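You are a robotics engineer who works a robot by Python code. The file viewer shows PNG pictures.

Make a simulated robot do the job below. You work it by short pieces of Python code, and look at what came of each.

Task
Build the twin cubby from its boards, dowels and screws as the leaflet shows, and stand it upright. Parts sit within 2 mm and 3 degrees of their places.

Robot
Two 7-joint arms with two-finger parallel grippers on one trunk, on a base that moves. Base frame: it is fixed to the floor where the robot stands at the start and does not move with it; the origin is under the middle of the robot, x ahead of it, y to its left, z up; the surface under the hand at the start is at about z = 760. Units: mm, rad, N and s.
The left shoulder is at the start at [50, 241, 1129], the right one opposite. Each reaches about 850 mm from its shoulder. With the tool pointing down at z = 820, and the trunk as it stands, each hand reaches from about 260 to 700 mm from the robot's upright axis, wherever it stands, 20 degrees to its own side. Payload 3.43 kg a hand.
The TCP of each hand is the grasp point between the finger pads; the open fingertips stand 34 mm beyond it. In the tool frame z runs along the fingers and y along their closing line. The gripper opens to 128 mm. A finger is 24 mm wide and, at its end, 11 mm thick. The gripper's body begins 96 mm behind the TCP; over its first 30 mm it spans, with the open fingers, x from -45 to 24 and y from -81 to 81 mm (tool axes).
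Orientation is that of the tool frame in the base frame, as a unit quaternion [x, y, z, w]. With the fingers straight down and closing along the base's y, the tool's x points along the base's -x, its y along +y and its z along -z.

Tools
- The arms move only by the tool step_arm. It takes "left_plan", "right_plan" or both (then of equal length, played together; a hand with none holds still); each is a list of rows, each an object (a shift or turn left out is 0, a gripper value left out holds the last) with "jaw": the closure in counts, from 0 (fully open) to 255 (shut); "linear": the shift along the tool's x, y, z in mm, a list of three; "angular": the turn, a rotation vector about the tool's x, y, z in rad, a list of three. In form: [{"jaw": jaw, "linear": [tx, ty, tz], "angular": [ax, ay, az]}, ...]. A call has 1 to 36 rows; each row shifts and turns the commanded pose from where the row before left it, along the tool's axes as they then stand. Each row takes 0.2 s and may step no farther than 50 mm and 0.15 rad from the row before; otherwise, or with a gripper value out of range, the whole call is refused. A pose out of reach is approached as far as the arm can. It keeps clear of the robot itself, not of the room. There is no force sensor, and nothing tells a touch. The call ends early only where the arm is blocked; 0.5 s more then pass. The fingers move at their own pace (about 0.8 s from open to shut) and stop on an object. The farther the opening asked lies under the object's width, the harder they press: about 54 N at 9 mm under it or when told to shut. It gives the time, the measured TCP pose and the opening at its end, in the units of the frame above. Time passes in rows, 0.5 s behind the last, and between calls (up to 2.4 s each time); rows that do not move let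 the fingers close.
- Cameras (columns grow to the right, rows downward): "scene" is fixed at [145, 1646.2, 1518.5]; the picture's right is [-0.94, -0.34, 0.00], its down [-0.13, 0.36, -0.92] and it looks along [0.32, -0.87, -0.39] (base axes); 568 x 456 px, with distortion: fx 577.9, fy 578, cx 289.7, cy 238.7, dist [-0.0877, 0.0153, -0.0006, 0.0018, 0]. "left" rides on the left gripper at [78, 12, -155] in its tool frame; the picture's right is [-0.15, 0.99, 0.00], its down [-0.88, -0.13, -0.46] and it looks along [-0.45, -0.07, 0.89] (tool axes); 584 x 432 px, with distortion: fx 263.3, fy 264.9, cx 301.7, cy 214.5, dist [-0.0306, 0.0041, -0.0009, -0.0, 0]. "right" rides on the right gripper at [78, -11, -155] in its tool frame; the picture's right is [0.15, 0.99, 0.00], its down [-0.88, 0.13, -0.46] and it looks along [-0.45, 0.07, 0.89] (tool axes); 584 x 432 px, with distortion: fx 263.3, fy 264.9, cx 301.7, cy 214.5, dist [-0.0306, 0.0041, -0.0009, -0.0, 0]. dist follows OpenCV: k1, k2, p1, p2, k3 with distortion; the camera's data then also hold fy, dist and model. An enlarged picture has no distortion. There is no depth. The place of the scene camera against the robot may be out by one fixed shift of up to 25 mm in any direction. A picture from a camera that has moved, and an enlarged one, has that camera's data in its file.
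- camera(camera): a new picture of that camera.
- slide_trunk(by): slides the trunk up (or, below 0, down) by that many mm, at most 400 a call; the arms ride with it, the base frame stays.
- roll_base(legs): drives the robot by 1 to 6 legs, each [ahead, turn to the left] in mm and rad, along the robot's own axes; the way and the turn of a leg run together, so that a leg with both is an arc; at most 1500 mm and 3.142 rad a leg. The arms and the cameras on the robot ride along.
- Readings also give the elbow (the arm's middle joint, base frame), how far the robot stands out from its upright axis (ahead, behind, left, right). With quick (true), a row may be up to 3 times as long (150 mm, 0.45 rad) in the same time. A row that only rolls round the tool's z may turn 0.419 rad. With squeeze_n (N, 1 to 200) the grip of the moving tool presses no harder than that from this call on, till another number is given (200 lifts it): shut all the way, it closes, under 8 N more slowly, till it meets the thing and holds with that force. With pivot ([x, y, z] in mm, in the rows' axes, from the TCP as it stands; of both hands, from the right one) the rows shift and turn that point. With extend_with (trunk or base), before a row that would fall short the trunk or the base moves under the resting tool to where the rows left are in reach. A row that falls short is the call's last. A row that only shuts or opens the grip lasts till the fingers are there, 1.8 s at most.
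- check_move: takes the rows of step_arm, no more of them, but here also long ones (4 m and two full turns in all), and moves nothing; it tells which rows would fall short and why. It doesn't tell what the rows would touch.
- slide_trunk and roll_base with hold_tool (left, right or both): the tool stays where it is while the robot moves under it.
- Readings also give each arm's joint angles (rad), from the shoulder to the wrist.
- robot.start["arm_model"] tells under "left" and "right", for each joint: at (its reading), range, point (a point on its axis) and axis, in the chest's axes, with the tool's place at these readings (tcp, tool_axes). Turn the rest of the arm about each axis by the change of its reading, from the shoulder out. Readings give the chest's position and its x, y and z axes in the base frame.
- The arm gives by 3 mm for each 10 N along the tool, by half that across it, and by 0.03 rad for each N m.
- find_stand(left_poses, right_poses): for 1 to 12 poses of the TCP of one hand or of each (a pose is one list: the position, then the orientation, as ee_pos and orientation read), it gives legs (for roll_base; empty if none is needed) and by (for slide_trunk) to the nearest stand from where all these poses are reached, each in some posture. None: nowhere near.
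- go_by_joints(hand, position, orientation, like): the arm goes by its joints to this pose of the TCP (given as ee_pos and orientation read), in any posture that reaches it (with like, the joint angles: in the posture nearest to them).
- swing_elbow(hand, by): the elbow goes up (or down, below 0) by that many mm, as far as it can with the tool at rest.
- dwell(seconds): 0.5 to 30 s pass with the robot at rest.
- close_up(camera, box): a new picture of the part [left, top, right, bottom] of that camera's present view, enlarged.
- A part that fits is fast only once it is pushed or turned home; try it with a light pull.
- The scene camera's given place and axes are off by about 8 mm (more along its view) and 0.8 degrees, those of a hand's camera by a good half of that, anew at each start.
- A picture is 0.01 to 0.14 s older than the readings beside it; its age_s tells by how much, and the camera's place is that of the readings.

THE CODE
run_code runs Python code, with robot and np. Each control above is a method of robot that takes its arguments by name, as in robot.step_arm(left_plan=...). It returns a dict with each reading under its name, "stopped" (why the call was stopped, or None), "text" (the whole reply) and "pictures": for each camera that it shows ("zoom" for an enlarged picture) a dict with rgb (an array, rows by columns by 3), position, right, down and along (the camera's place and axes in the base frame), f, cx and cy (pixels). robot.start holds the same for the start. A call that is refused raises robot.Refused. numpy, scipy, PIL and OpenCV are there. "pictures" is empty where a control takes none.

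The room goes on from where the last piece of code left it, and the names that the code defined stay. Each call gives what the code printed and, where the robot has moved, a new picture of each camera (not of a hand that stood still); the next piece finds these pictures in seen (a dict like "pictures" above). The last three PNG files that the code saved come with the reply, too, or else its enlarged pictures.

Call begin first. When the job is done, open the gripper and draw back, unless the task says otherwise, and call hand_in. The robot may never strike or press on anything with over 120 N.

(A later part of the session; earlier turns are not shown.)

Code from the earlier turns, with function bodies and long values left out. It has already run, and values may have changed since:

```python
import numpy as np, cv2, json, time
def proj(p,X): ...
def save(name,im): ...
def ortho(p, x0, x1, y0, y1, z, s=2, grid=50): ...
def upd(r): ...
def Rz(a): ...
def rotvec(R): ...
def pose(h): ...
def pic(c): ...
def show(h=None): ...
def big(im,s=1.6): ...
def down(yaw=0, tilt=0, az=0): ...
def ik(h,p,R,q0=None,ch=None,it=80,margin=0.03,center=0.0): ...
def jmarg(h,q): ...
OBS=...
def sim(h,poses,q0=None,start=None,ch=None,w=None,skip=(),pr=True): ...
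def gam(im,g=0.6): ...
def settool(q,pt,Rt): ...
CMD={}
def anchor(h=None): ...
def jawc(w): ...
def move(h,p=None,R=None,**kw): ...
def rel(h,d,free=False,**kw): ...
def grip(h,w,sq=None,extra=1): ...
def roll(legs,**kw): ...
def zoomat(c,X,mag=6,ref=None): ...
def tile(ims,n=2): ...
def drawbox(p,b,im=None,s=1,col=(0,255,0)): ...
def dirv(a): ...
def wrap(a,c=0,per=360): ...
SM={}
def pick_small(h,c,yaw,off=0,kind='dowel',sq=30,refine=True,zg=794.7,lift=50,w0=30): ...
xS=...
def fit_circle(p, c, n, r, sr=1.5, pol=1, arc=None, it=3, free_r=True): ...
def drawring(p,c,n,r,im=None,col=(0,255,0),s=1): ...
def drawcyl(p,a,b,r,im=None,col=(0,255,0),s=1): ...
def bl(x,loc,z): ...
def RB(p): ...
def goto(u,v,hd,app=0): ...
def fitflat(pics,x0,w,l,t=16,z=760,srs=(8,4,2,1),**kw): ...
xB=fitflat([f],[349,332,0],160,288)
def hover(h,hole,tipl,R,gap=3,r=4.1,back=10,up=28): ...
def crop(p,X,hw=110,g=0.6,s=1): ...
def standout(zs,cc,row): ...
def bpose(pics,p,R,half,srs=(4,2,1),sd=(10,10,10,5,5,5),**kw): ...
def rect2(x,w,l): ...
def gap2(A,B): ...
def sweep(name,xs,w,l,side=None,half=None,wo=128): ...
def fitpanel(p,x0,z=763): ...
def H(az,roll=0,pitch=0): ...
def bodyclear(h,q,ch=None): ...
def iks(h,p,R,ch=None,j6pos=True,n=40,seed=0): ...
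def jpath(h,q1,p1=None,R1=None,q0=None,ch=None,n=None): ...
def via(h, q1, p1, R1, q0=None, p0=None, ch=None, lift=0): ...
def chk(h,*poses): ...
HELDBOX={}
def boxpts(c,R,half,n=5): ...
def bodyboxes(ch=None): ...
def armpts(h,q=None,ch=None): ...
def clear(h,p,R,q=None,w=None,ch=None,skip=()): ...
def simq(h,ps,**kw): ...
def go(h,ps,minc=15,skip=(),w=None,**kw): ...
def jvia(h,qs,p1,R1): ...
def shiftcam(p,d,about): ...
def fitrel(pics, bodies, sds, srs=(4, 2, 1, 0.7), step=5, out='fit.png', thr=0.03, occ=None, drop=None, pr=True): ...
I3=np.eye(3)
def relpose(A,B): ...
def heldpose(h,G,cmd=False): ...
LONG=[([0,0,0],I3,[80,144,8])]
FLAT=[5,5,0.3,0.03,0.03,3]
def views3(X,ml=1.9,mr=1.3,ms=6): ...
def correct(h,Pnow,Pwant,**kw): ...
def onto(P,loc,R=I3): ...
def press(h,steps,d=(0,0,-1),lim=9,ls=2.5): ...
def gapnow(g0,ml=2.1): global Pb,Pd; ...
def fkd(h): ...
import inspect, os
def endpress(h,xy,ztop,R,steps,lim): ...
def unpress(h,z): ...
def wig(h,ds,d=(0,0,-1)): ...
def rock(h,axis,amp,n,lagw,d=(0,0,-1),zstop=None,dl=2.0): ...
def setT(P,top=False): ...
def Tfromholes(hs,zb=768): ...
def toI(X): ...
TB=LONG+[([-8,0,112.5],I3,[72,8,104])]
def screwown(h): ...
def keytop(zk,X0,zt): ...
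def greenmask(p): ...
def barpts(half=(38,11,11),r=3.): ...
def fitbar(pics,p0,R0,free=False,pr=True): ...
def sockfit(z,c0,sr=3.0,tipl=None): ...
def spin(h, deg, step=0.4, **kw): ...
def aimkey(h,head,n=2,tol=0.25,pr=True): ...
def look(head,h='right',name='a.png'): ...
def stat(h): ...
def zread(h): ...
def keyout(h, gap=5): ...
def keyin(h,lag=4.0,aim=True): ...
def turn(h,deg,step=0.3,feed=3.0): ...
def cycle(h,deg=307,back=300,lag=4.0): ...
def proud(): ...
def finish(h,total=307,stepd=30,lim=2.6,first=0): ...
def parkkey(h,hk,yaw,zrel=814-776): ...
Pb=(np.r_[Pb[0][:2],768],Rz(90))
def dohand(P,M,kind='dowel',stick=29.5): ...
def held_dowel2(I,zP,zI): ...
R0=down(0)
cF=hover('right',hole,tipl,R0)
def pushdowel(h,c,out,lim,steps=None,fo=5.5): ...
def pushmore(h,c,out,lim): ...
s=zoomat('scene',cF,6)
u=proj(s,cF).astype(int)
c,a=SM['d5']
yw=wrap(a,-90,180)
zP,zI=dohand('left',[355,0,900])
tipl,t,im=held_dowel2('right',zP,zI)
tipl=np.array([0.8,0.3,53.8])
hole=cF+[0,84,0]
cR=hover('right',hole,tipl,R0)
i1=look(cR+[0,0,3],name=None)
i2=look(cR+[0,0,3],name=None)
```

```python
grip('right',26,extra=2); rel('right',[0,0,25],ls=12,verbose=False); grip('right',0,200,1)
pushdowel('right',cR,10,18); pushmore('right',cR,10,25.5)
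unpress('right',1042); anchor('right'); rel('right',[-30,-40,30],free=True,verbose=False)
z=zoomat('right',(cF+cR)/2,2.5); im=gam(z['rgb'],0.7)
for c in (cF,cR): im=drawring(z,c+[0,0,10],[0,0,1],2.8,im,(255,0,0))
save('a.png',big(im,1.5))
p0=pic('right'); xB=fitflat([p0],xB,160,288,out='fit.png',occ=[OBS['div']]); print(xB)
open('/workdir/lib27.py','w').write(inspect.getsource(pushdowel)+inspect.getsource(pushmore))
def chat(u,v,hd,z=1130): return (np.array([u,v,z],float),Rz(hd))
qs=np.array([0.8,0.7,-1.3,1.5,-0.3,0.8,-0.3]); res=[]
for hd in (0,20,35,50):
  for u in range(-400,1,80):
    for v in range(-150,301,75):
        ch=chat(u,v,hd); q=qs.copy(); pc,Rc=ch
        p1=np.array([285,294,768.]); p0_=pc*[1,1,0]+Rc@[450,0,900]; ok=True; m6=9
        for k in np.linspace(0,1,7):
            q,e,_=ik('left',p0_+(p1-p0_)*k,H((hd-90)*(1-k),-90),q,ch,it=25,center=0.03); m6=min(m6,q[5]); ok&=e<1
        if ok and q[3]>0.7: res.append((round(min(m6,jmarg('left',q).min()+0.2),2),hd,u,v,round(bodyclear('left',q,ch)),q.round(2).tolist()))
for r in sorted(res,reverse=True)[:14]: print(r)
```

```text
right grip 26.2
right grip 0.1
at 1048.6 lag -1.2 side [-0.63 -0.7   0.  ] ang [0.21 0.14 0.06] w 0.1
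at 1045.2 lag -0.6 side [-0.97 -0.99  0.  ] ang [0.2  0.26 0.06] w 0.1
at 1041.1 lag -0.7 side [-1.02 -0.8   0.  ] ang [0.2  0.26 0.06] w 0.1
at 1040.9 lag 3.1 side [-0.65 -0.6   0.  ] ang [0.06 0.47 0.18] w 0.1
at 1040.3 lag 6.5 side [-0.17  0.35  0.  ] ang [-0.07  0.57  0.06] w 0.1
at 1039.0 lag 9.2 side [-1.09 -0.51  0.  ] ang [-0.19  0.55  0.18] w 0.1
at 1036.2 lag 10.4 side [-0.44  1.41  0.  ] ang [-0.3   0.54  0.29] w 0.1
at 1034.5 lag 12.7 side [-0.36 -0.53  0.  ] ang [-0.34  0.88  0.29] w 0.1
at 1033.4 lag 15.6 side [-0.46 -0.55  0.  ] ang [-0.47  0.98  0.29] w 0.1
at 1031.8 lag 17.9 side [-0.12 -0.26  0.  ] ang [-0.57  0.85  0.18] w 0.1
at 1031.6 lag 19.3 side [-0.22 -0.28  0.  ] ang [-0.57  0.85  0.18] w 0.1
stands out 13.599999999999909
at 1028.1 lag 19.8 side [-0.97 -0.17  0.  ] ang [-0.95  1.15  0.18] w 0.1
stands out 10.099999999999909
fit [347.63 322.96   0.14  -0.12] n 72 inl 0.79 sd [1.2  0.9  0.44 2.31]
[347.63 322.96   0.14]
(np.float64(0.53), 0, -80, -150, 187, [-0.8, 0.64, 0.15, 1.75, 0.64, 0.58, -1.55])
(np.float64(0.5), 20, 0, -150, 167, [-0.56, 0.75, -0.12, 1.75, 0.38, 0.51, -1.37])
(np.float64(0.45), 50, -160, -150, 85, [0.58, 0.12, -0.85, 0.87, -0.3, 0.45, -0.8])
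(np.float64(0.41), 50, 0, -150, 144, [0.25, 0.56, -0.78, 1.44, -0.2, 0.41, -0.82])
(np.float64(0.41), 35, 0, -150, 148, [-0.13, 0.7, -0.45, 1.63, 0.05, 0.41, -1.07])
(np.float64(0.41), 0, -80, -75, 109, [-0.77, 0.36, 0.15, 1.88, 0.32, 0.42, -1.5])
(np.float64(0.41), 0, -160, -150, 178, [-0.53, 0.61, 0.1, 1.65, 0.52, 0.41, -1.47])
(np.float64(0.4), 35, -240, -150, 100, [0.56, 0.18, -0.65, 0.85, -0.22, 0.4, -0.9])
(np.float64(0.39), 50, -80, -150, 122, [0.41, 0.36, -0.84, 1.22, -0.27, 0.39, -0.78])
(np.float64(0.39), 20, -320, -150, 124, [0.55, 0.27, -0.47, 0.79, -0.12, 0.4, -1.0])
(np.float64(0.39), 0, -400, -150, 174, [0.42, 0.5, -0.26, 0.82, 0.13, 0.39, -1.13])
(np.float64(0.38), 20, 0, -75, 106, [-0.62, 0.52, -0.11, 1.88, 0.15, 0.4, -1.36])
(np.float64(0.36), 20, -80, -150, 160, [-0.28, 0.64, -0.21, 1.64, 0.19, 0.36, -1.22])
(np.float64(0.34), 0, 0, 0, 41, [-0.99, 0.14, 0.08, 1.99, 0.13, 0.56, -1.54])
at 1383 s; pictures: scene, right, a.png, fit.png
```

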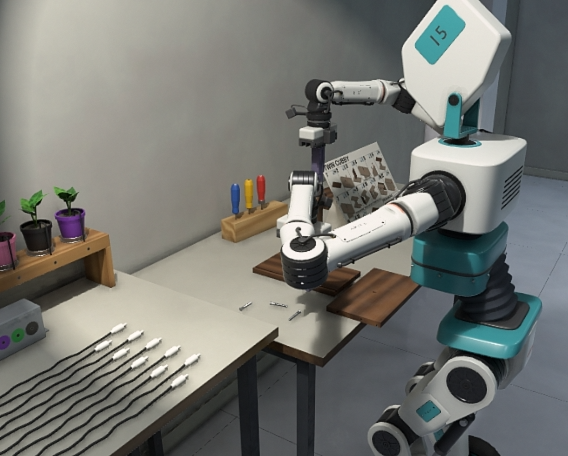

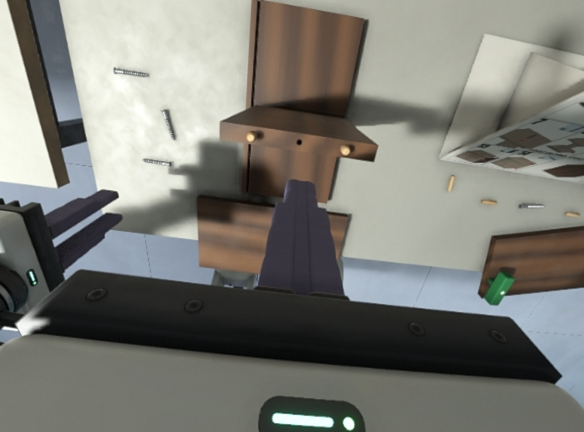

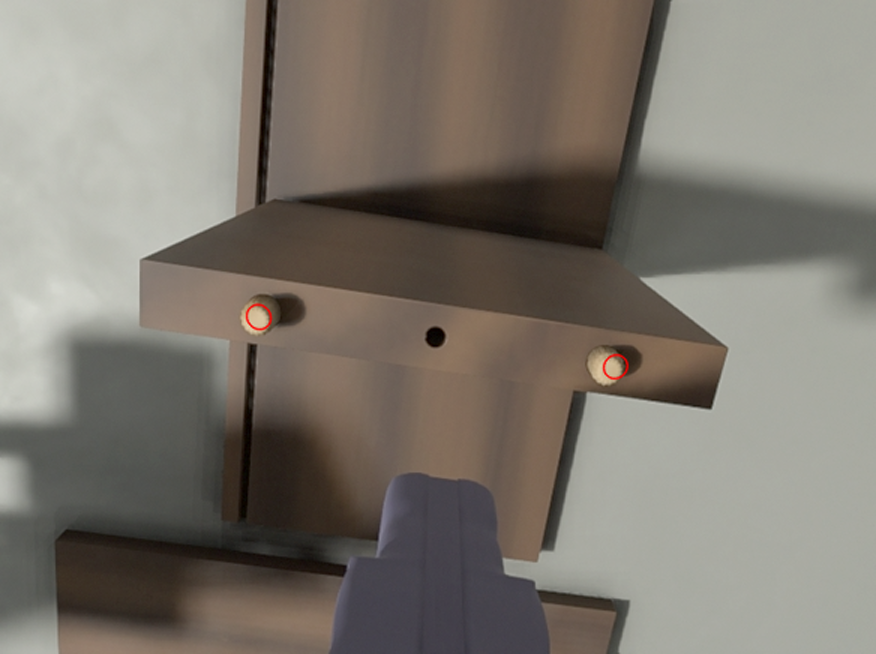

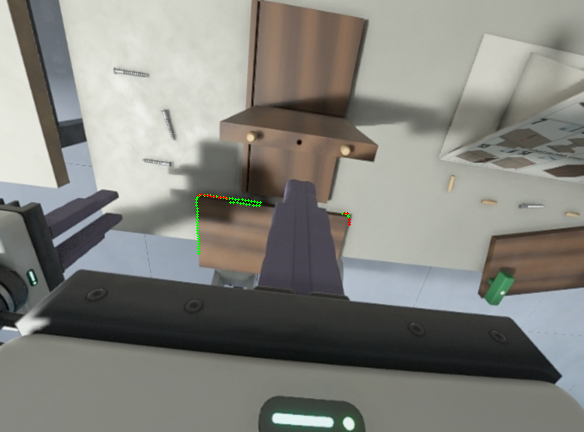

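```python
res=[]
for hd in (15,30,45,60):
  for u in (-160,-80,0,60):
    for v in (-330,-270,-210):
      for zc in (1130,1040):
        ch=chat(u,v,hd,zc); q=qs.copy(); pc,Rc=ch
        p1=np.array([285,294,768.]); p0_=pc*[1,1,0]+Rc@[450,100,900]; ok=True; m6=9
        for k in np.linspace(0,1,7):
            q,e,_=ik('left',p0_+(p1-p0_)*k,H((hd-90)*(1-k),-90),q,ch,it=25,center=0.03); m6=min(m6,q[5]); ok&=e<1
        if ok and q[3]>0.8: res.append((round(float(min(m6,jmarg('left',q).min()+0.2)),2),hd,u,v,zc,round(bodyclear('left',q,ch)),q.round(2).tolist()))
for r in sorted(res,reverse=True)[:14]: print(r)
```

```text
(0.93, 15, 60, -330, 1130, 323, [-0.24, 1.33, -0.9, 1.22, 1.08, 1.24, -1.3])
(0.92, 15, 0, -330, 1130, 314, [-0.15, 1.24, -0.76, 1.19, 0.93, 1.04, -1.24])
(0.91, 30, 60, -330, 1130, 283, [0.12, 1.06, -0.74, 1.13, 0.44, 0.91, -0.98])
(0.89, 45, 60, -330, 1130, 227, [0.52, 0.74, -0.88, 0.9, -0.01, 0.89, -0.71])
(0.87, 15, 60, -270, 1130, 289, [-0.33, 1.37, -0.9, 1.46, 1.18, 1.23, -1.53])
(0.86, 15, 0, -270, 1130, 289, [-0.29, 1.26, -0.7, 1.44, 1.07, 1.0, -1.48])
(0.85, 15, 60, -330, 1040, 337, [0.13, 1.66, -1.37, 1.54, 1.28, 1.28, -1.37])
(0.84, 15, -80, -330, 1130, 284, [0.05, 1.07, -0.66, 1.09, 0.67, 0.84, -1.11])
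(0.83, 15, 0, -330, 1040, 336, [0.12, 1.58, -1.17, 1.52, 1.24, 1.09, -1.36])
(0.82, 30, 0, -330, 1130, 258, [0.26, 0.94, -0.74, 1.06, 0.29, 0.82, -0.9])
(0.81, 60, 60, -270, 1130, 172, [0.64, 0.47, -1.0, 0.9, -0.21, 0.81, -0.64])
(0.81, 30, 60, -330, 1040, 326, [0.16, 1.36, -0.86, 1.47, 0.74, 0.82, -1.09])
(0.81, 15, 60, -210, 1130, 233, [-0.42, 1.35, -0.85, 1.64, 1.23, 1.2, -1.73])
(0.8, 30, 60, -270, 1130, 262, [-0.07, 1.09, -0.66, 1.39, 0.57, 0.8, -1.19])
at 1383 s; pictures: none, as the robot has not moved
```

```python
OBS['div']=(*onto(Pb,[-8,0,117]),[72,8,109]); OBS['B']=([xB[0],xB[1],768],Rz(xB[2]),[80,144,8])
go('right',[([480,60,1090],down(0)),(RB([380,-280,1080]),down(0))],verbose=False)
go('left',[(RB([380,270,1050]),down(-60))],verbose=False)
roll([[-170,0]])
goto(-30,-230,15)
show()
gpB=bl(xB,(-80+15,-30),768); print(gpB); RP=H(xB[2],-90)
ps=[(RB([380,200,980]),down(15-90,50,15-90)),(RB([380,200,930]),H(15-85,0)),(RB([380,260,920]),H(15-75,-90)),([200,200,880],H(-25,-90)),(gpB-RP[:,2]*75+[0,0,30],RP),(gpB-RP[:,2]*75,RP)]
sim('left',ps+[(gpB,RP)],w=60)
```

```text
sim ikerr 0.0 clear 52 div margin 0.14 min|j6| 1.82 end q [ 2.11  1.04 -1.61  1.93 -1.15  1.87  0.94]
sim ikerr 0.0 clear 144 table margin 0.05 min|j6| 1.95 end q [ 1.75  1.04 -1.26  1.99 -1.28  1.95 -0.01]
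base [-68.99 291.7   -0.08] None
base [-63.7  292.01  94.46] None
base [ -24.48 -231.11   93.94] None
base [ -26.18 -229.68   14.87] None
left p [ 271.57  127.32 1050.  ] z [-0.003, 0.003, -1.0] y [-0.708, -0.707, 0.0] w 26.1 q [1.761, 1.028, -1.283, 1.986, -1.281, 1.941, -0.019] elb [  63.  307. 1171.]
right p [ 414.22 -403.59 1077.8 ] z [-0.002, 0.001, -1.0] y [0.268, -0.963, -0.002] w 0.1 q [2.21, 1.04, -1.744, 1.93, -1.129, 1.812, 0.908] elb [ 286. -664. 1233.]
base [ -26.18 -229.68   14.87] chest z 1134.3 out [483.0, 280.0, 564.0, 564.0]
[282.71 292.79 768.  ]
0 [290.  61. 980.] ikerr 0.0 clear 189 table q [ 1.24  1.38 -1.22  2.01 -0.86  1.15 -1.09] elb [ -44.  324. 1116.]
1 [290.  61. 930.] ikerr 0.0 clear 109 B q [ 0.63  1.33 -1.15  1.76 -0.06  1.09 -2.08] elb [ -58.  316. 1064.]
2 [274. 119. 920.] ikerr 0.0 clear 55 B q [ 0.43  1.46 -1.05  1.74  0.11  1.1  -0.68] elb [ -90.  317. 1092.]
3 [200. 200. 880.] ikerr 0.0 clear 71 B q [ 0.11  1.72 -1.34  1.92  0.93  1.19 -1.51] elb [-119.  313. 1161.]
4 [208. 293. 798.] ikerr 0.0 clear 26 B q [ 0.02  1.48 -1.33  1.68  1.34  1.27 -1.71] elb [-114.  312. 1086.]
5 [208. 293. 768.] ikerr 0.0 clear 34 B q [-0.01  1.38 -1.3   1.57  1.3   1.27 -1.69] elb [-113.  305. 1056.]
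6 [283. 293. 768.] ikerr 0.0 clear 11 table q [ 0.08  1.29 -1.16  1.53  1.28  1.04 -1.68] elb [-100.  300. 1030.]
at 1404 s; pictures: scene, right, left
```

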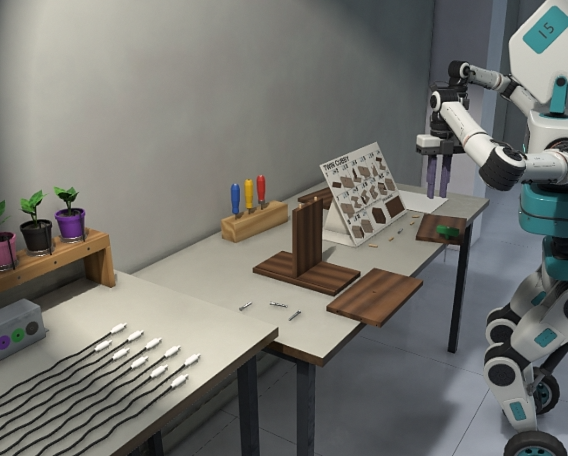

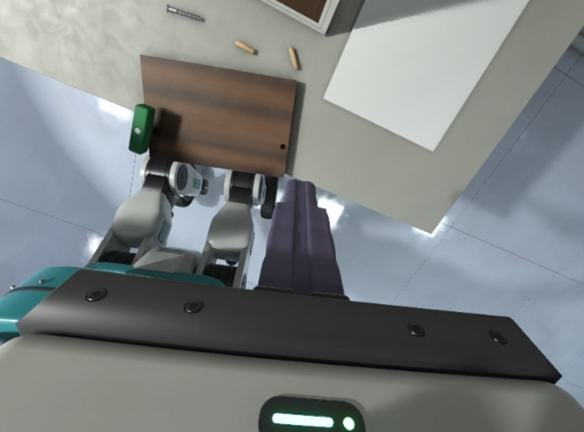

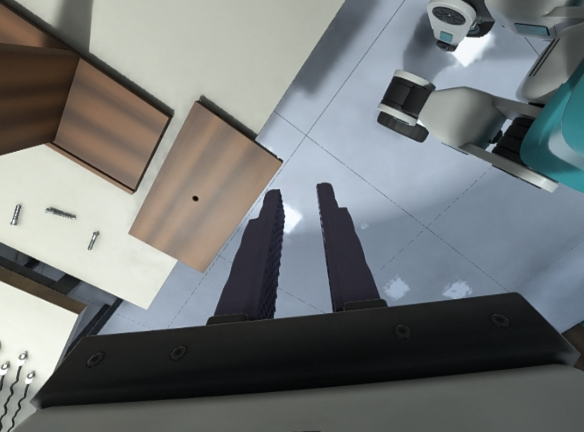

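```python
xB=fitflat([pic('left')],xB,160,288,out='fit.png'); xS=fitflat([pic('right')],[xS[0],xS[1]-11,xS[2]],160,240,occ=[OBS['key']]); print(xB,xS,bl(xS,(-25,112),776))
OBS['side1']=([xS[0],xS[1],768],Rz(xS[2]),[80,120,8])
gpB=bl(xB,(-80+15,-30),768); RP=H(xB[2],-90)
ps=ps[:4]+[(gpB-RP[:,2]*85+[0,0,30],RP),(gpB-RP[:,2]*75,RP)]
go('left',ps[:3],jaw=jawc(50),w=50,squeeze_n=200); show('left')
go('left',ps[3:],w=50); show('left')
p0=pic('left'); im=drawbox(p0,([xB[0],xB[1],768],Rz(xB[2]),[80,144,8]),gam(p0['rgb'],0.7)); save('a.png',big(im,1.6))
```

```text
fit [348.11 323.     0.22   0.88] n 155 inl 0.83 sd [0.25 0.51 0.14 0.81]
fit [ 377.11 -270.84   14.9    -1.11] n 141 inl 0.99 sd [0.23 0.26 0.16 0.85]
[348.11 323.     0.22] [ 377.11 -270.84   14.9 ] [ 324.16 -169.04  776.  ]
sim ikerr 0.0 clear 55 B margin 0.50 min|j6| 1.09 end q [ 0.43  1.46 -1.05  1.74  0.11  1.1  -0.68]
left at [276.43 119.17 919.9 ] err [-2.08 -0.03  0.1 ] [ 0.11 -0.04  0.33] w 50.0 t 1409.9
left p [276.43 119.17 919.9 ] z [0.495, -0.869, 0.001] y [0.001, 0.002, 1.0] w 50.0 q [0.777, 1.468, -1.429, 1.733, 0.159, 1.107, -0.71] elb [ -83.  322. 1098.]
sim ikerr 0.0 clear 31 B margin 0.59 min|j6| 1.16 end q [ 0.1   1.39 -1.43  1.58  1.33  1.29 -1.7 ]
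left at [207.82 292.39 768.7 ] err [ 0.4   0.06 -0.7 ] [-0.01  0.11 -0.3 ] w 50.0 t 1412.4
left p [207.82 292.39 768.7 ] z [1.0, 0.009, 0.002] y [-0.002, -0.0, 1.0] w 50.0 q [0.543, 1.381, -1.943, 1.583, 1.417, 1.368, -1.717] elb [ -90.  312. 1060.]
at 1412 s; pictures: scene, left, fit.png, a.png
```

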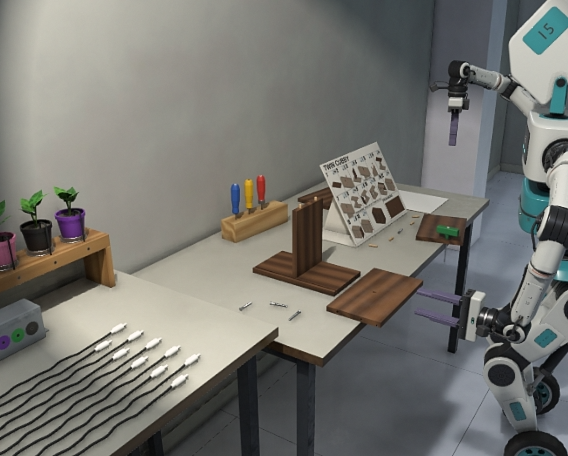

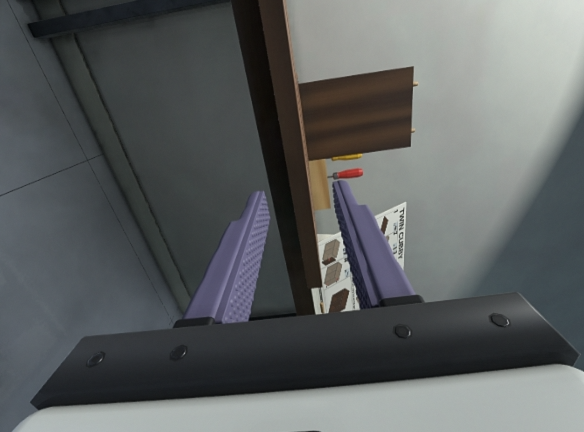

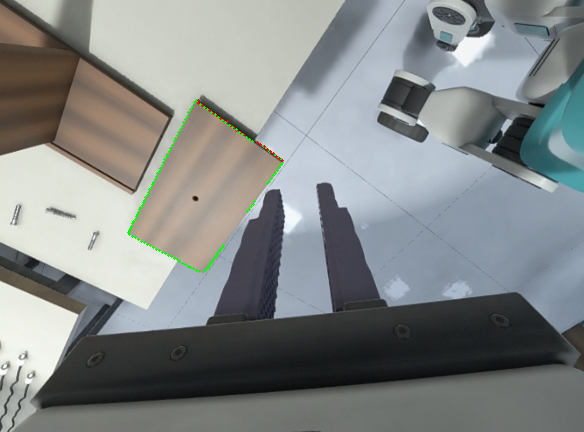

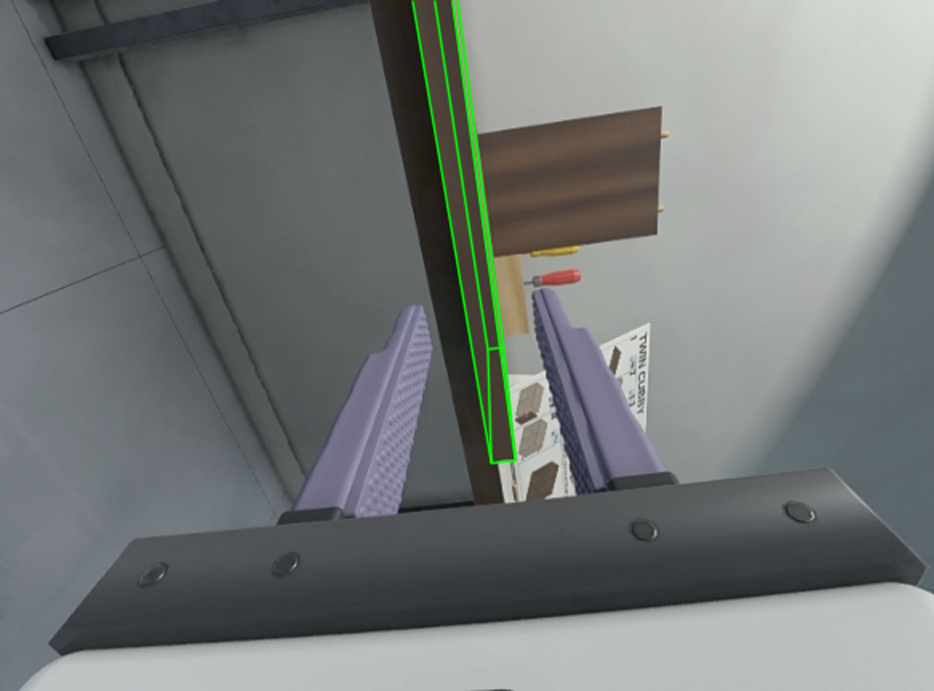

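```python
move('left',gpB,RP,ls=15,free=False); w=grip('left',0,200,2)
PB0=(np.array([xB[0],xB[1],768.]),Rz(xB[2]+180))   # board axes: x toward its back edge
G=(CMD['left'][1].T@(PB0[0]-CMD['left'][0]),CMD['left'][1].T@PB0[1]); HELDBOX['left']=[(G[0],G[1],[80,144,8])]; OBS.pop('B')
rel('left',[0,0,12],ls=6); rel('left',[-10,0,50],ls=15)
zs=zoomat('scene',heldpose('left',G)[0],4); Pi=heldpose('left',G)
P1,=fitrel([zs,pic('left')],[(*Pi,LONG)],[[2,2,2,2,2,2]],srs=(5,3,1.5,1)); print(relpose(Pi,P1))
ps=[([230,220,930],H(-25,-90)),(RB([380,260,1000]),H(15-75,-90)),(RB([420,190,1040]),H(15-90,-90))]
go('left',ps,ls=30,as_=0.1); show()
```

```text
left at [283.35 292.03 768.4 ] err [-0.12  0.71 -0.4 ] [-0.01  0.11 -0.3 ] w 50.0 t 1414.1
left grip 15.5
left at [282.33 292.39 778.9 ] err [0.9  0.35 1.1 ] [ 0.06 -0.45 -0.18] w 15.5 t 1416.4
left at [271.78 292.49 829.5 ] err [1.45 0.25 0.5 ] [ 0.05  0.06 -0.23] w 15.5 t 1417.6
fitrel n [207, 48] inl 0.94 cams [[-1.2, 2.9, -0.1], [-0.0, -0.0, 0.1]]
(array([-0.16,  0.18, -0.48]), array([-0.19, -0.03,  0.05]))
sim ikerr 0.0 clear 79 held-bottom margin 0.54 min|j6| 1.05 end q [ 0.71  1.23 -0.81  1.74 -0.25  1.16 -0.02]
left at [ 329.91   62.01 1037.8 ] err [ 1.07 -0.25  2.2 ] [-0.16 -0.04 -0.11] w 15.5 t 1421.3
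left p [ 329.91   62.01 1037.8 ] z [0.261, -0.965, -0.003] y [0.001, -0.003, 1.0] w 15.5 q [0.962, 1.278, -1.136, 1.735, -0.136, 1.141, -0.136] elb [ -25.  320. 1080.]
right p [ 414.15 -403.71 1077.9 ] z [-0.002, 0.001, -1.0] y [0.268, -0.963, -0.002] w 0.1 q [2.21, 1.042, -1.744, 1.93, -1.131, 1.812, 0.908] elb [ 286. -664. 1236.]
base [ -26.18 -229.68   14.87] chest z 1133.9 out [521.0, 280.0, 596.0, 564.0]
at 1421 s; pictures: scene, left, fit.png
```

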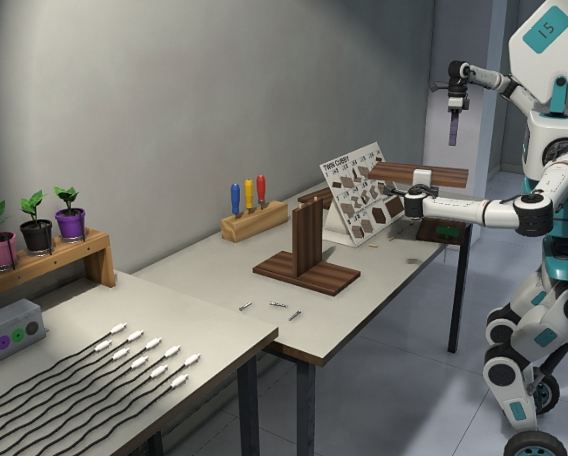

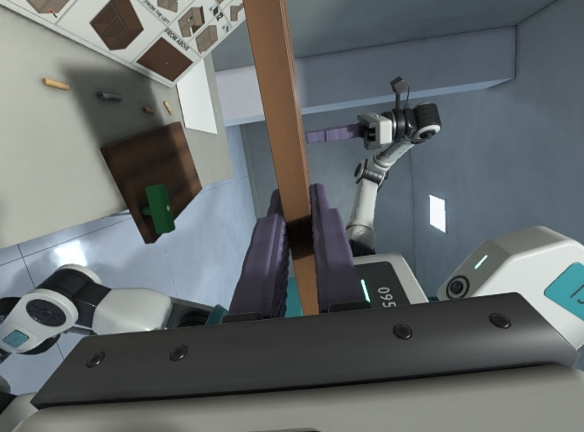

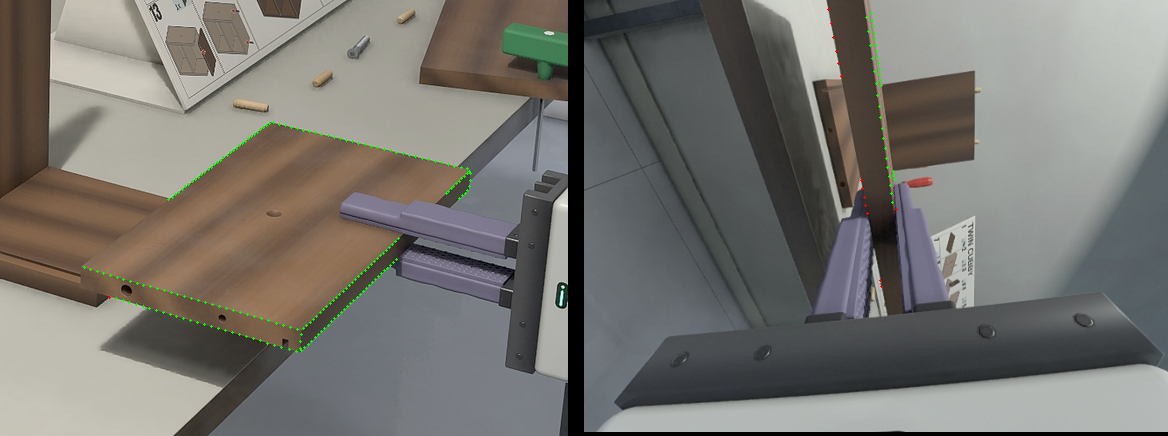

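```python
goto(100,290,0,app=130)
show()
R90=down(90)
go('right',[([520,130,1100],down(45)),([590,215,1090],R90)],jaw=jawc(90),w=90)
```

```text
base [ -27.71 -233.38   91.31] None
base [-36.42 292.26  91.02] None
base [-35.99 289.38  -0.48] None
base [100.4  286.68  -0.48] None
left p [ 522.22  476.76 1036.  ] z [-0.007, -1.0, -0.003] y [-0.004, -0.003, 1.0] w 15.5 q [0.955, 1.279, -1.134, 1.733, -0.136, 1.145, -0.145] elb [ 244.  819. 1081.]
right p [ 479.5     4.68 1078.7 ] z [-0.0, 0.002, -1.0] y [0.001, -1.0, -0.002] w 0.1 q [2.208, 1.04, -1.742, 1.929, -1.131, 1.813, 0.906] elb [ 287. -211. 1234.]
base [100.4  286.68  -0.48] chest z 1133.7 out [521.0, 280.0, 596.0, 564.0]
sim ikerr 0.0 clear 69 div margin 0.22 min|j6| 1.75 end q [ 2.02  0.29 -1.63  1.3  -1.17  1.75 -0.55]
right at [ 589.76  215.86 1090.2 ] err [ 0.24 -0.86 -0.2 ] [-0.12 -0.34 -0.08] w 89.8 t 1441.8
at 1442 s; pictures: scene, right, left
```

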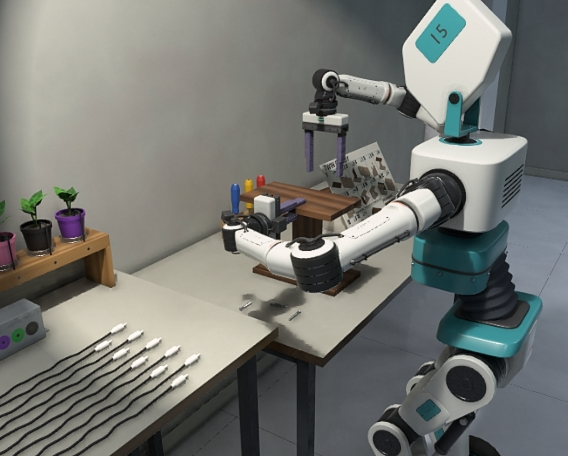

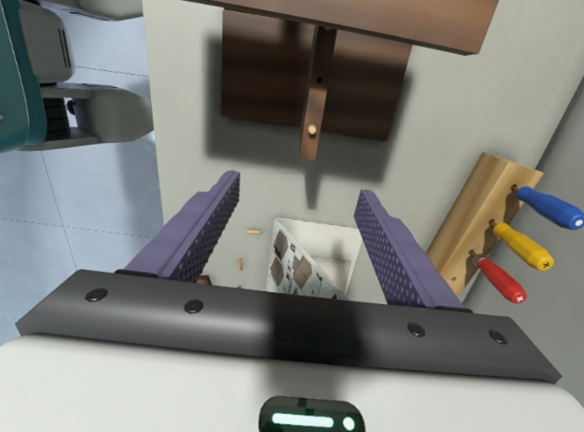

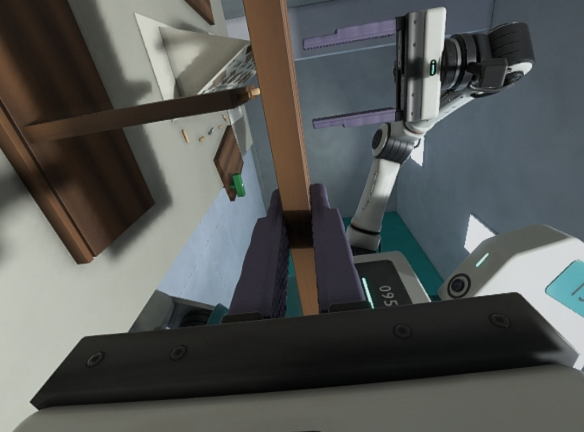

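```python
rel('left',[0,40,0],free=True,verbose=False); upd(robot.dwell(seconds=1))
zc=zoomat('right',[596,297,984],2.2); TOOL0=zc['tool']
pil,r,q=fit_circle(zc,[595.6,297,984],[0,0,1],2.5,2.5); print(pil,r,q)
def dowtop(z,c,zt):
    im=ortho(z,c[0]-9,c[0]+9,c[1]-9,c[1]+9,zt,12,0).astype(np.float32); L=cv2.GaussianBlur(im[...,1],(0,0),2)
    cc,r,q=fit_circle(z,np.r_[c[:2],zt],[0,0,1],4.0,2.0,pol=-1); return cc,r,q
dF,r1,q1=dowtop(zc,pil-[0,42,0],991.6); dR,r2,q2=dowtop(zc,pil+[0,42,0],991.6); print(dF,r1,q1,dR,r2,q2)
im=gam(zc['rgb'],0.7)
for c,r in ((pil,2.5),(dF,4),(dR,4)): im=drawring(zc,c,[0,0,1],r,im)
save('a.png',big(im,1.8))
```

```text
[596.02 297.44 984.  ] 2.478898985108143 1.0
[595.64 256.11 991.6 ] 3.911770285932163 0.8333333333333334 [596.1  339.25 991.6 ] 4.189235295167605 0.7916666666666666
at 1444 s; pictures: scene, left, a.png
```

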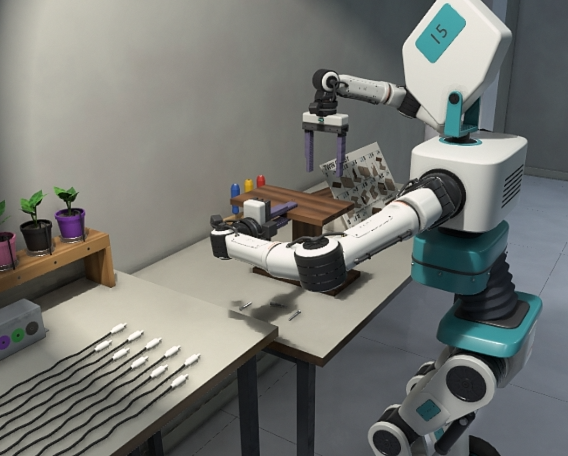

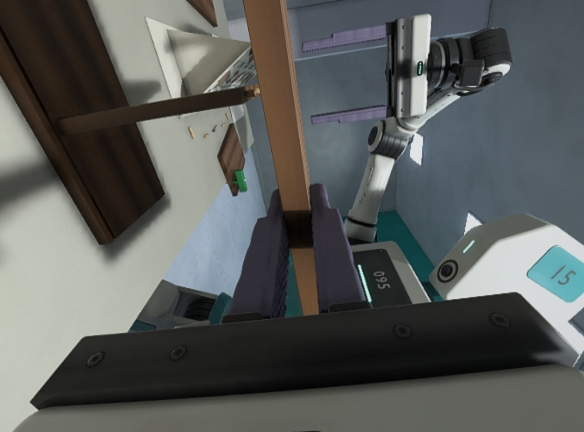

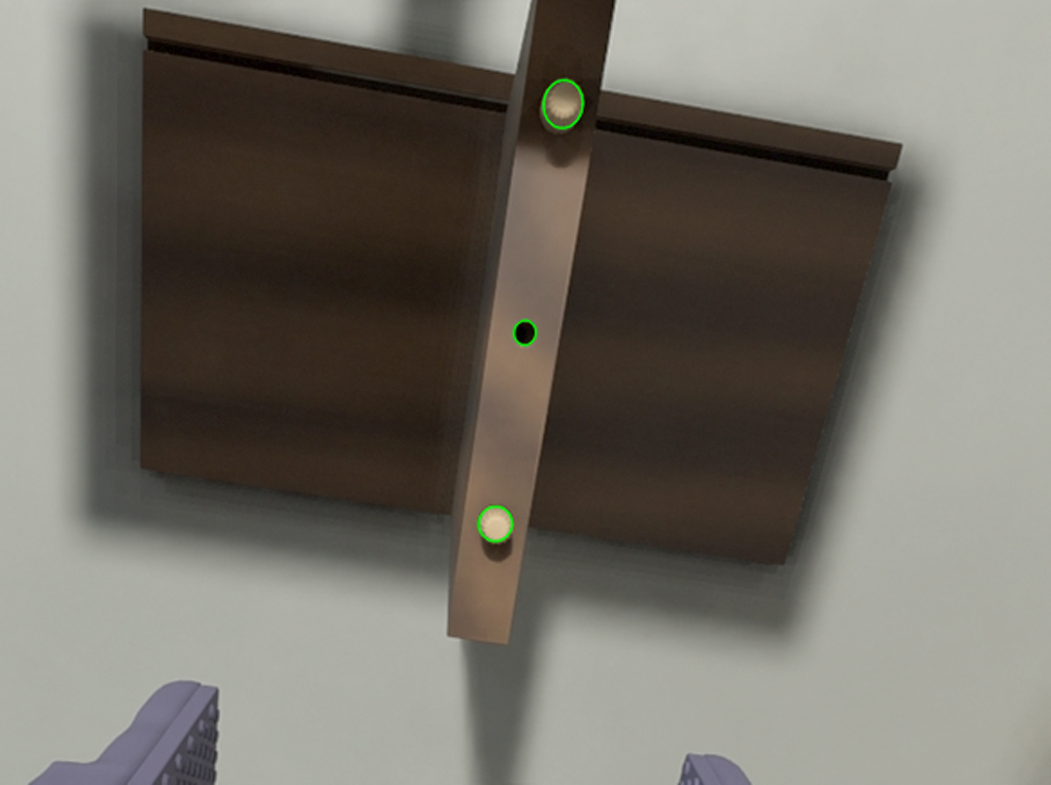

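```python
def still(z): return settool(z,*TOOL0)
P1,=fitrel([zc],[(np.array([596,305.4,768.]),Rz(89.7),LONG+[([-8,0,112],I3,[72,8,104])])],[FLAT],srs=(3,1.5,1),out=None); print(P1[0],np.degrees(rotvec(P1[1])))
yT=np.degrees(rotvec(P1[1]))[2]; Pb=(np.r_[pil[:2],768]+8*dirv(yT),Rz(yT)); setT(Pb)
def handfor(P,G): R=P[1]@G[1].T; return P[0]-R@G[0],R
Pw=onto(Pb,[0,0,1007.5-768]); tp,tR=handfor(Pw,G)
go('left',[(tp+[0,30,22],tR),(tp+[0,0,10],tR)],ls=20,skip=('div',),minc=10); move('left',tp,tR,ls=5,free=False)
def meas_top(zc_):
    upd(robot.dwell(seconds=1)); zt=heldpose('left',G)[0][2]+8
    z=still(zoomat('right',[596,297,zt],5)); c,r,q=fit_circle(z,[*pil[:2],zt],[0,0,1],5.4,3.5)
    p=still(pic('right')); Pi=heldpose('left',G); zs=zoomat('scene',Pi[0]-[0,0,60],3.5)
    Pt,Pbb=fitrel([p,zs],[(*Pi,LONG),(*Pb,TB)],[[3,3,1.5,1,1,2],[.1,.1,.1,.02,.02,.02]],srs=(4,2,1))
    print('hole',c,'r %.2f q %.2f'%(r,q),'off',c[:2]-pil[:2],'| fit rel',relpose(Pb,Pt),'| arm rel',relpose(Pb,Pi))
    save('a.png',drawring(z,c,[0,0,1],r,drawring(z,pil,[0,0,1],2.5,gam(z['rgb'],0.6),(255,0,0))))
    return c,Pt
c,Pt=meas_top(zc)
```

```text
fitrel n [265] inl 0.84 cams [[0.0, -0.0, 0.4]]
[595.96 305.52 767.94] [-0.   -0.   90.04]
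sim ikerr 0.0 clear 30 held-other margin 0.83 min|j6| 0.92 end q [ 0.96  0.96 -1.11  1.68 -0.32  0.92 -0.03]
left at [ 565.3   369.68 1017.  ] err [0.66 0.74 0.5 ] [-0.07 -0.09 -0.04] w 15.5 t 1446.4
left at [ 566.57  368.77 1007.1 ] err [-0.6   1.65  0.4 ] [ 0.09 -0.07  0.12] w 15.5 t 1447.1
fitrel n [106, 297] inl 0.85 cams [[-0.2, -0.3, 0.2], [2.9, -0.3, -2.1]]
hole [ 596.19  296.32 1015.17] r 4.42 q 0.56 off [ 0.17 -1.11] | fit rel (array([ -2.25,   0.09, 239.77]), array([ 0.17, -0.27, -0.33])) | arm rel (array([ -1.59,  -0.54, 239.17]), array([ 0.09, -0.07, -0.12]))
at 1448 s; pictures: scene, left, fit.png, a.png
```

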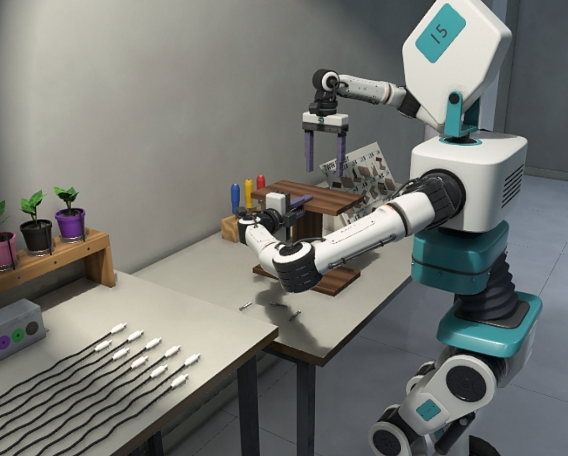

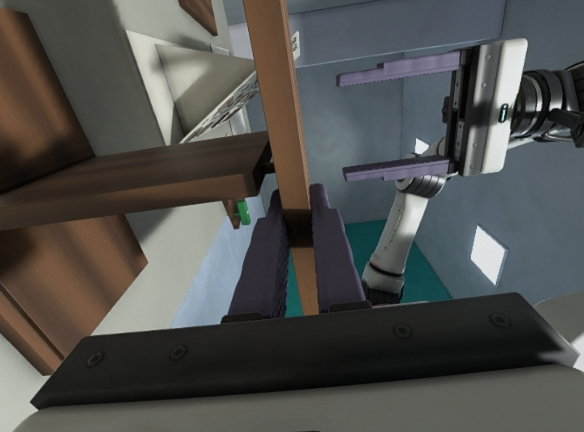

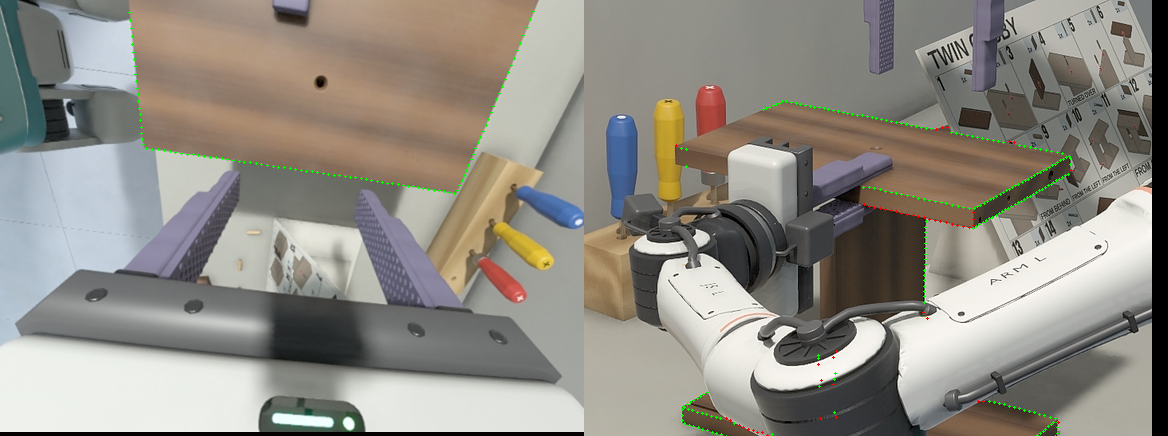

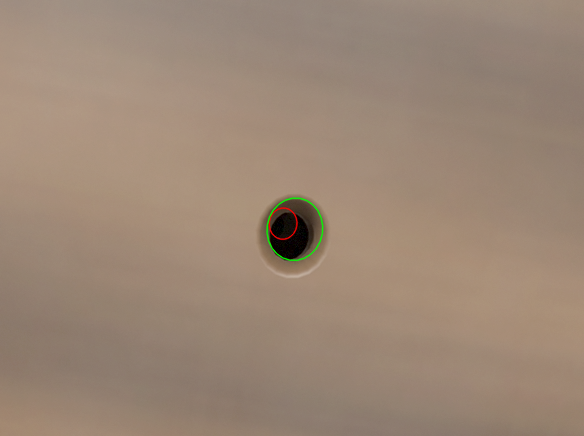

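```python
correct('left',Pt,onto(Pb,[0,0,1005.5-768]))
def meas_top():
    upd(robot.dwell(seconds=1)); zt=heldpose('left',G)[0][2]+8
    z=still(zoomat('right',[596,297,zt],5))
    p=still(pic('right')); Pi=heldpose('left',G); zs=zoomat('scene',Pi[0]-[0,0,60],3.5)
    Pt,Pbb=fitrel([p,zs],[(*Pi,LONG),(*Pb,TB)],[[3,3,1.5,1,1,2],[.1,.1,.1,.02,.02,.02]],srs=(4,2,1),out=None)
    print('fit rel',relpose(Pb,Pt),'| arm rel',relpose(Pb,Pi))
    im=drawring(z,np.r_[pil[:2],Pt[0][2]+8],[0,0,1],5.4,drawring(z,pil,[0,0,1],2.5,gam(z['rgb'],0.5),(255,0,0)))
    u=proj(z,pil).astype(int); save('a.png',big(im[u[1]-70:u[1]+70,u[0]-70:u[0]+70],4))
    return Pt
Pt=meas_top()
```

```text
fitrel n [106, 301] inl 0.89 cams [[-0.2, -0.2, 0.3], [3.6, 0.3, -1.5]]
fit rel (array([ -0.35,   0.83, 237.71]), array([-0.12, -0.  , -0.3 ])) | arm rel (array([  0.61,   0.22, 237.35]), array([-0.2 ,  0.3 , -0.03]))
at 1450 s; pictures: scene, a.png
```

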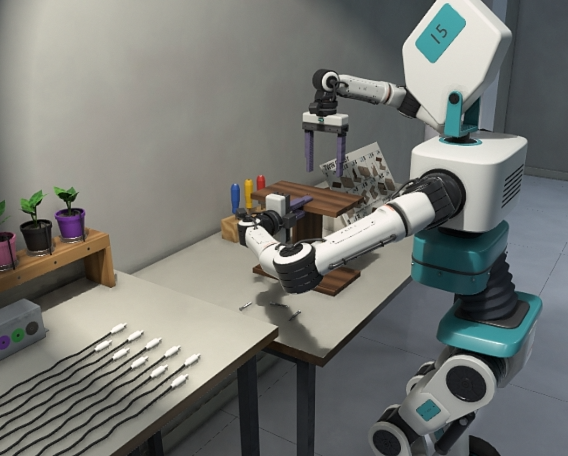

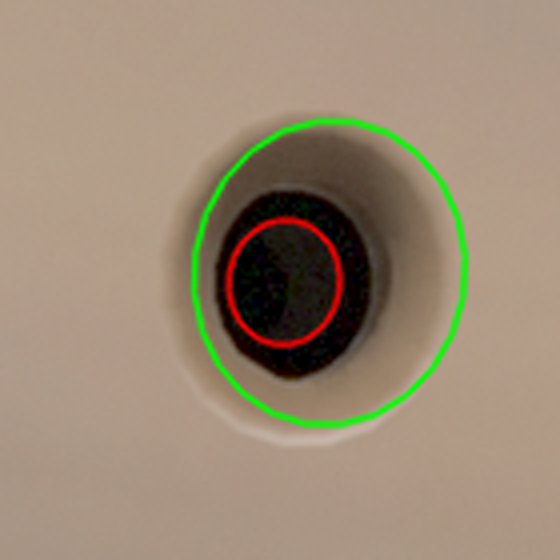

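```python
rel('left',[0.85,0.3,4],verbose=False); rel('left',[0,0,-4],verbose=False)
Pt=meas_top()
z=still(zoomat('right',[596,297,1000],6)); u=proj(z,pil).astype(int)
im=np.clip(cv2.GaussianBlur(z['rgb'].astype(np.float32),(0,0),1.2)*6,0,255)[u[1]-50:u[1]+50,u[0]-50:u[0]+50]; save('b.png',big(im.astype(np.uint8),5))
```

```text
fitrel n [105, 304] inl 0.86 cams [[-0.1, -0.0, 0.3], [3.0, 1.1, -1.2]]
fit rel (array([  0.53,  -0.75, 238.08]), array([-0.09,  0.03, -0.3 ])) | arm rel (array([  2.39,  -0.67, 237.65]), array([-0.2 ,  0.3 , -0.03]))
at 1452 s; pictures: scene, a.png, b.png
```

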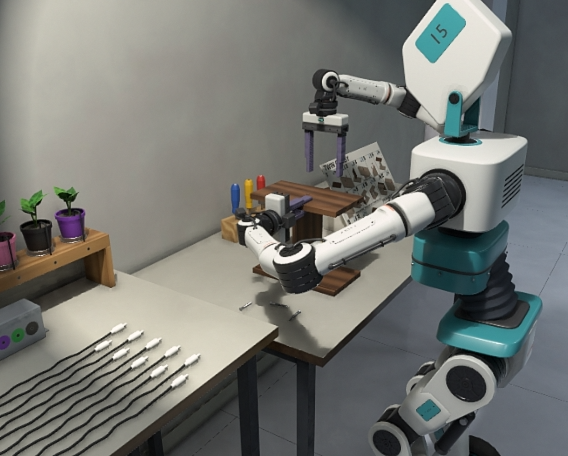

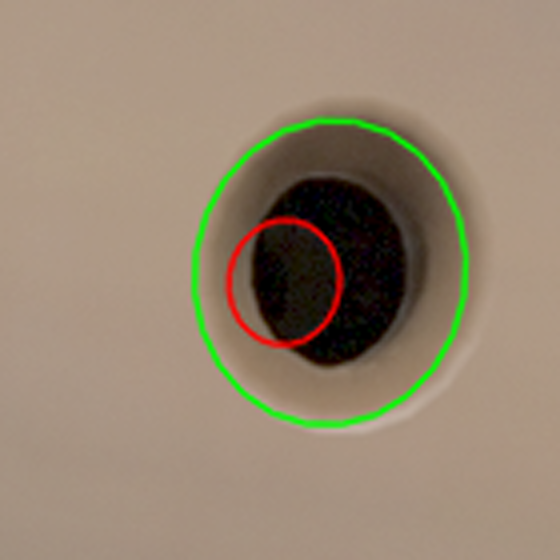

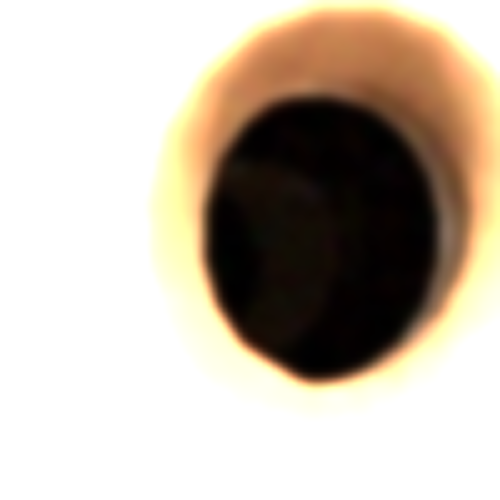

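```python
rel('left',[-0.45,-0.3,-2],verbose=False)
o=press('left',[3,2,2,2,2],lim=2.2)
Pt=meas_top()
zl=zoomat('left',dR,5); save('b.png',big(gam(zl['rgb'],0.5),1.5))
```

```text
at 1000.7 lag 0.9 side [-0.43  0.65  0.  ] ang [0.03 0.04 0.35] w 15.5
at 999.2 lag 1.4 side [0.42 0.55 0.  ] ang [ 0.14  0.46 -0.05] w 15.5
at 998.1 lag 2.3 side [0.46 0.77 0.  ] ang [ 0.14  0.46 -0.05] w 15.5
fitrel n [106, 301] inl 0.86 cams [[-0.2, -0.1, 0.3], [2.7, 0.8, -1.7]]
fit rel (array([  0.12,  -0.06, 231.1 ]), array([-0.41,  0.23,  0.07])) | arm rel (array([  1.52,   0.14, 230.69]), array([-0.62,  0.41,  0.21]))
at 1455 s; pictures: scene, left, a.png, b.png
```

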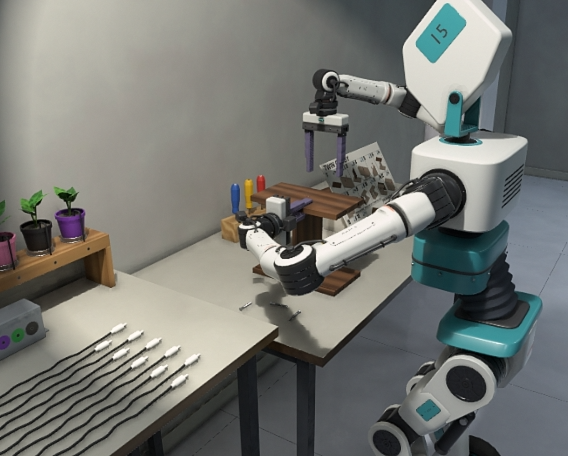

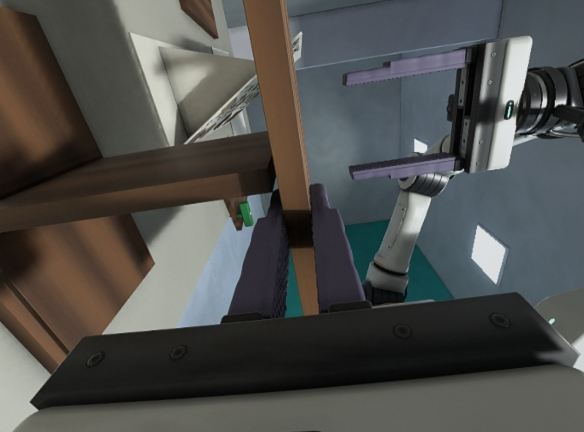

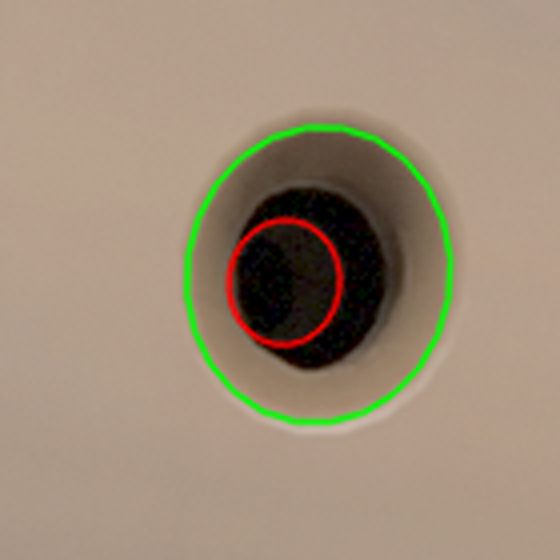

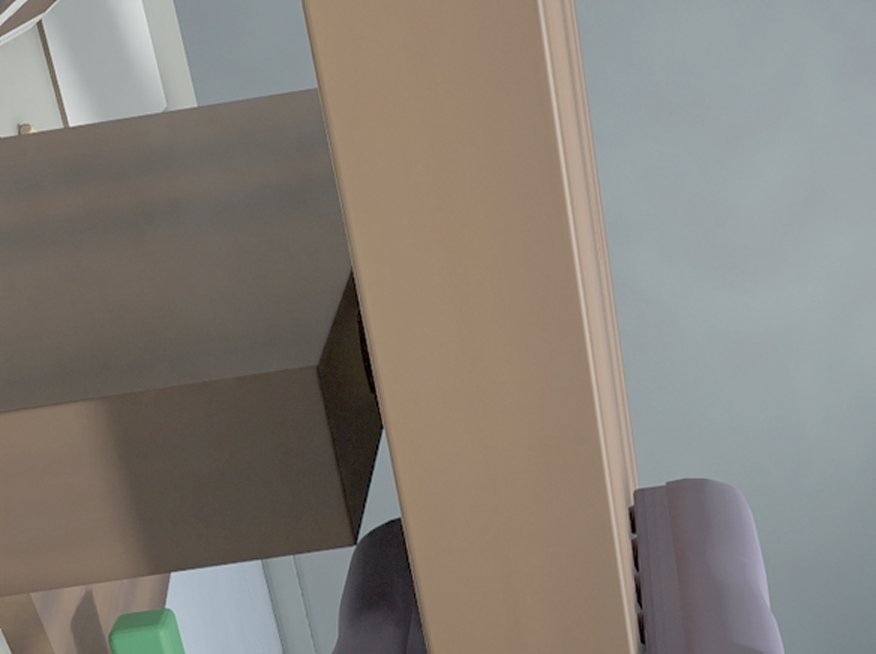

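```python
go('right',[([596,297,1075],down(0))],jaw=jawc(34),w=34,minc=5,skip=('div',))
o=endpress('right',[596,297.4],1007,down(0),[4,3,3],9)
press('left',[1.5],lim=5)
o=press('right',[3,2],lim=10)
grip('left',44,extra=2); HELDBOX['left']=[]; anchor('left')
rel('left',[0,70,-2],ls=20,free=True)
o=press('right',[3,3,3,3,3,3,2,2],lim=22)
zl=zoomat('left',[596,369,984],5); save('b.png',big(gam(zl['rgb'],0.5),1.5))
```

```text
sim ikerr 0.0 clear 16 other hand margin 0.33 min|j6| 1.67 end q [ 2.04  0.04 -1.73  1.08 -1.1   1.67  1.02]
right at [ 594.77  297.42 1074.1 ] err [ 1.23 -0.42  0.9 ] [0.07 0.36 0.52] w 34.8 t 1457.9
at 1040.2 lag 2.2 side [-0.68 -0.2   0.  ] ang [ 0.21  0.14 -0.16] w 34.8
at 1039.7 lag 4.7 side [0.12 0.31 0.  ] ang [ 0.    0.   -0.05] w 34.8
at 1039.2 lag 7.2 side [0.09 0.41 0.  ] ang [ 0.    0.   -0.05] w 34.8
at 997.1 lag 2.8 side [1.14 0.95 0.  ] ang [0.02 0.12 0.11] w 15.5
at 1037.1 lag 8.1 side [ 0.07 -0.73  0.  ] ang [ 0.    0.   -0.05] w 34.8
at 1036.7 lag 9.7 side [ 0.17 -0.71  0.  ] ang [ 0.    0.   -0.05] w 34.8
left grip 43.7
left at [566.28 441.55 992.5 ] err [-0.7   0.27  0.7 ] [ 0.01 -0.08 -0.08] w 43.7 t 1465.8
at 1036.1 lag 12.1 side [-1.09  0.21  0.  ] ang [-0.24  0.09 -0.16] w 34.8
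at 1034.8 lag 13.8 side [-0.85 -0.76  0.  ] ang [-0.26  0.2  -0.16] w 34.8
at 1034.6 lag 16.6 side [0.07 0.09 0.  ] ang [-0.26  0.2  -0.16] w 34.8
at 1034.7 lag 19.7 side [ 1.21 -0.75  0.  ] ang [-0.26  0.2  -0.16] w 34.8
at 1034.5 lag 22.5 side [ 1.31 -0.72  0.  ] ang [-0.27  0.31 -0.05] w 34.8
at 1469 s; pictures: scene, right, left, b.png
```

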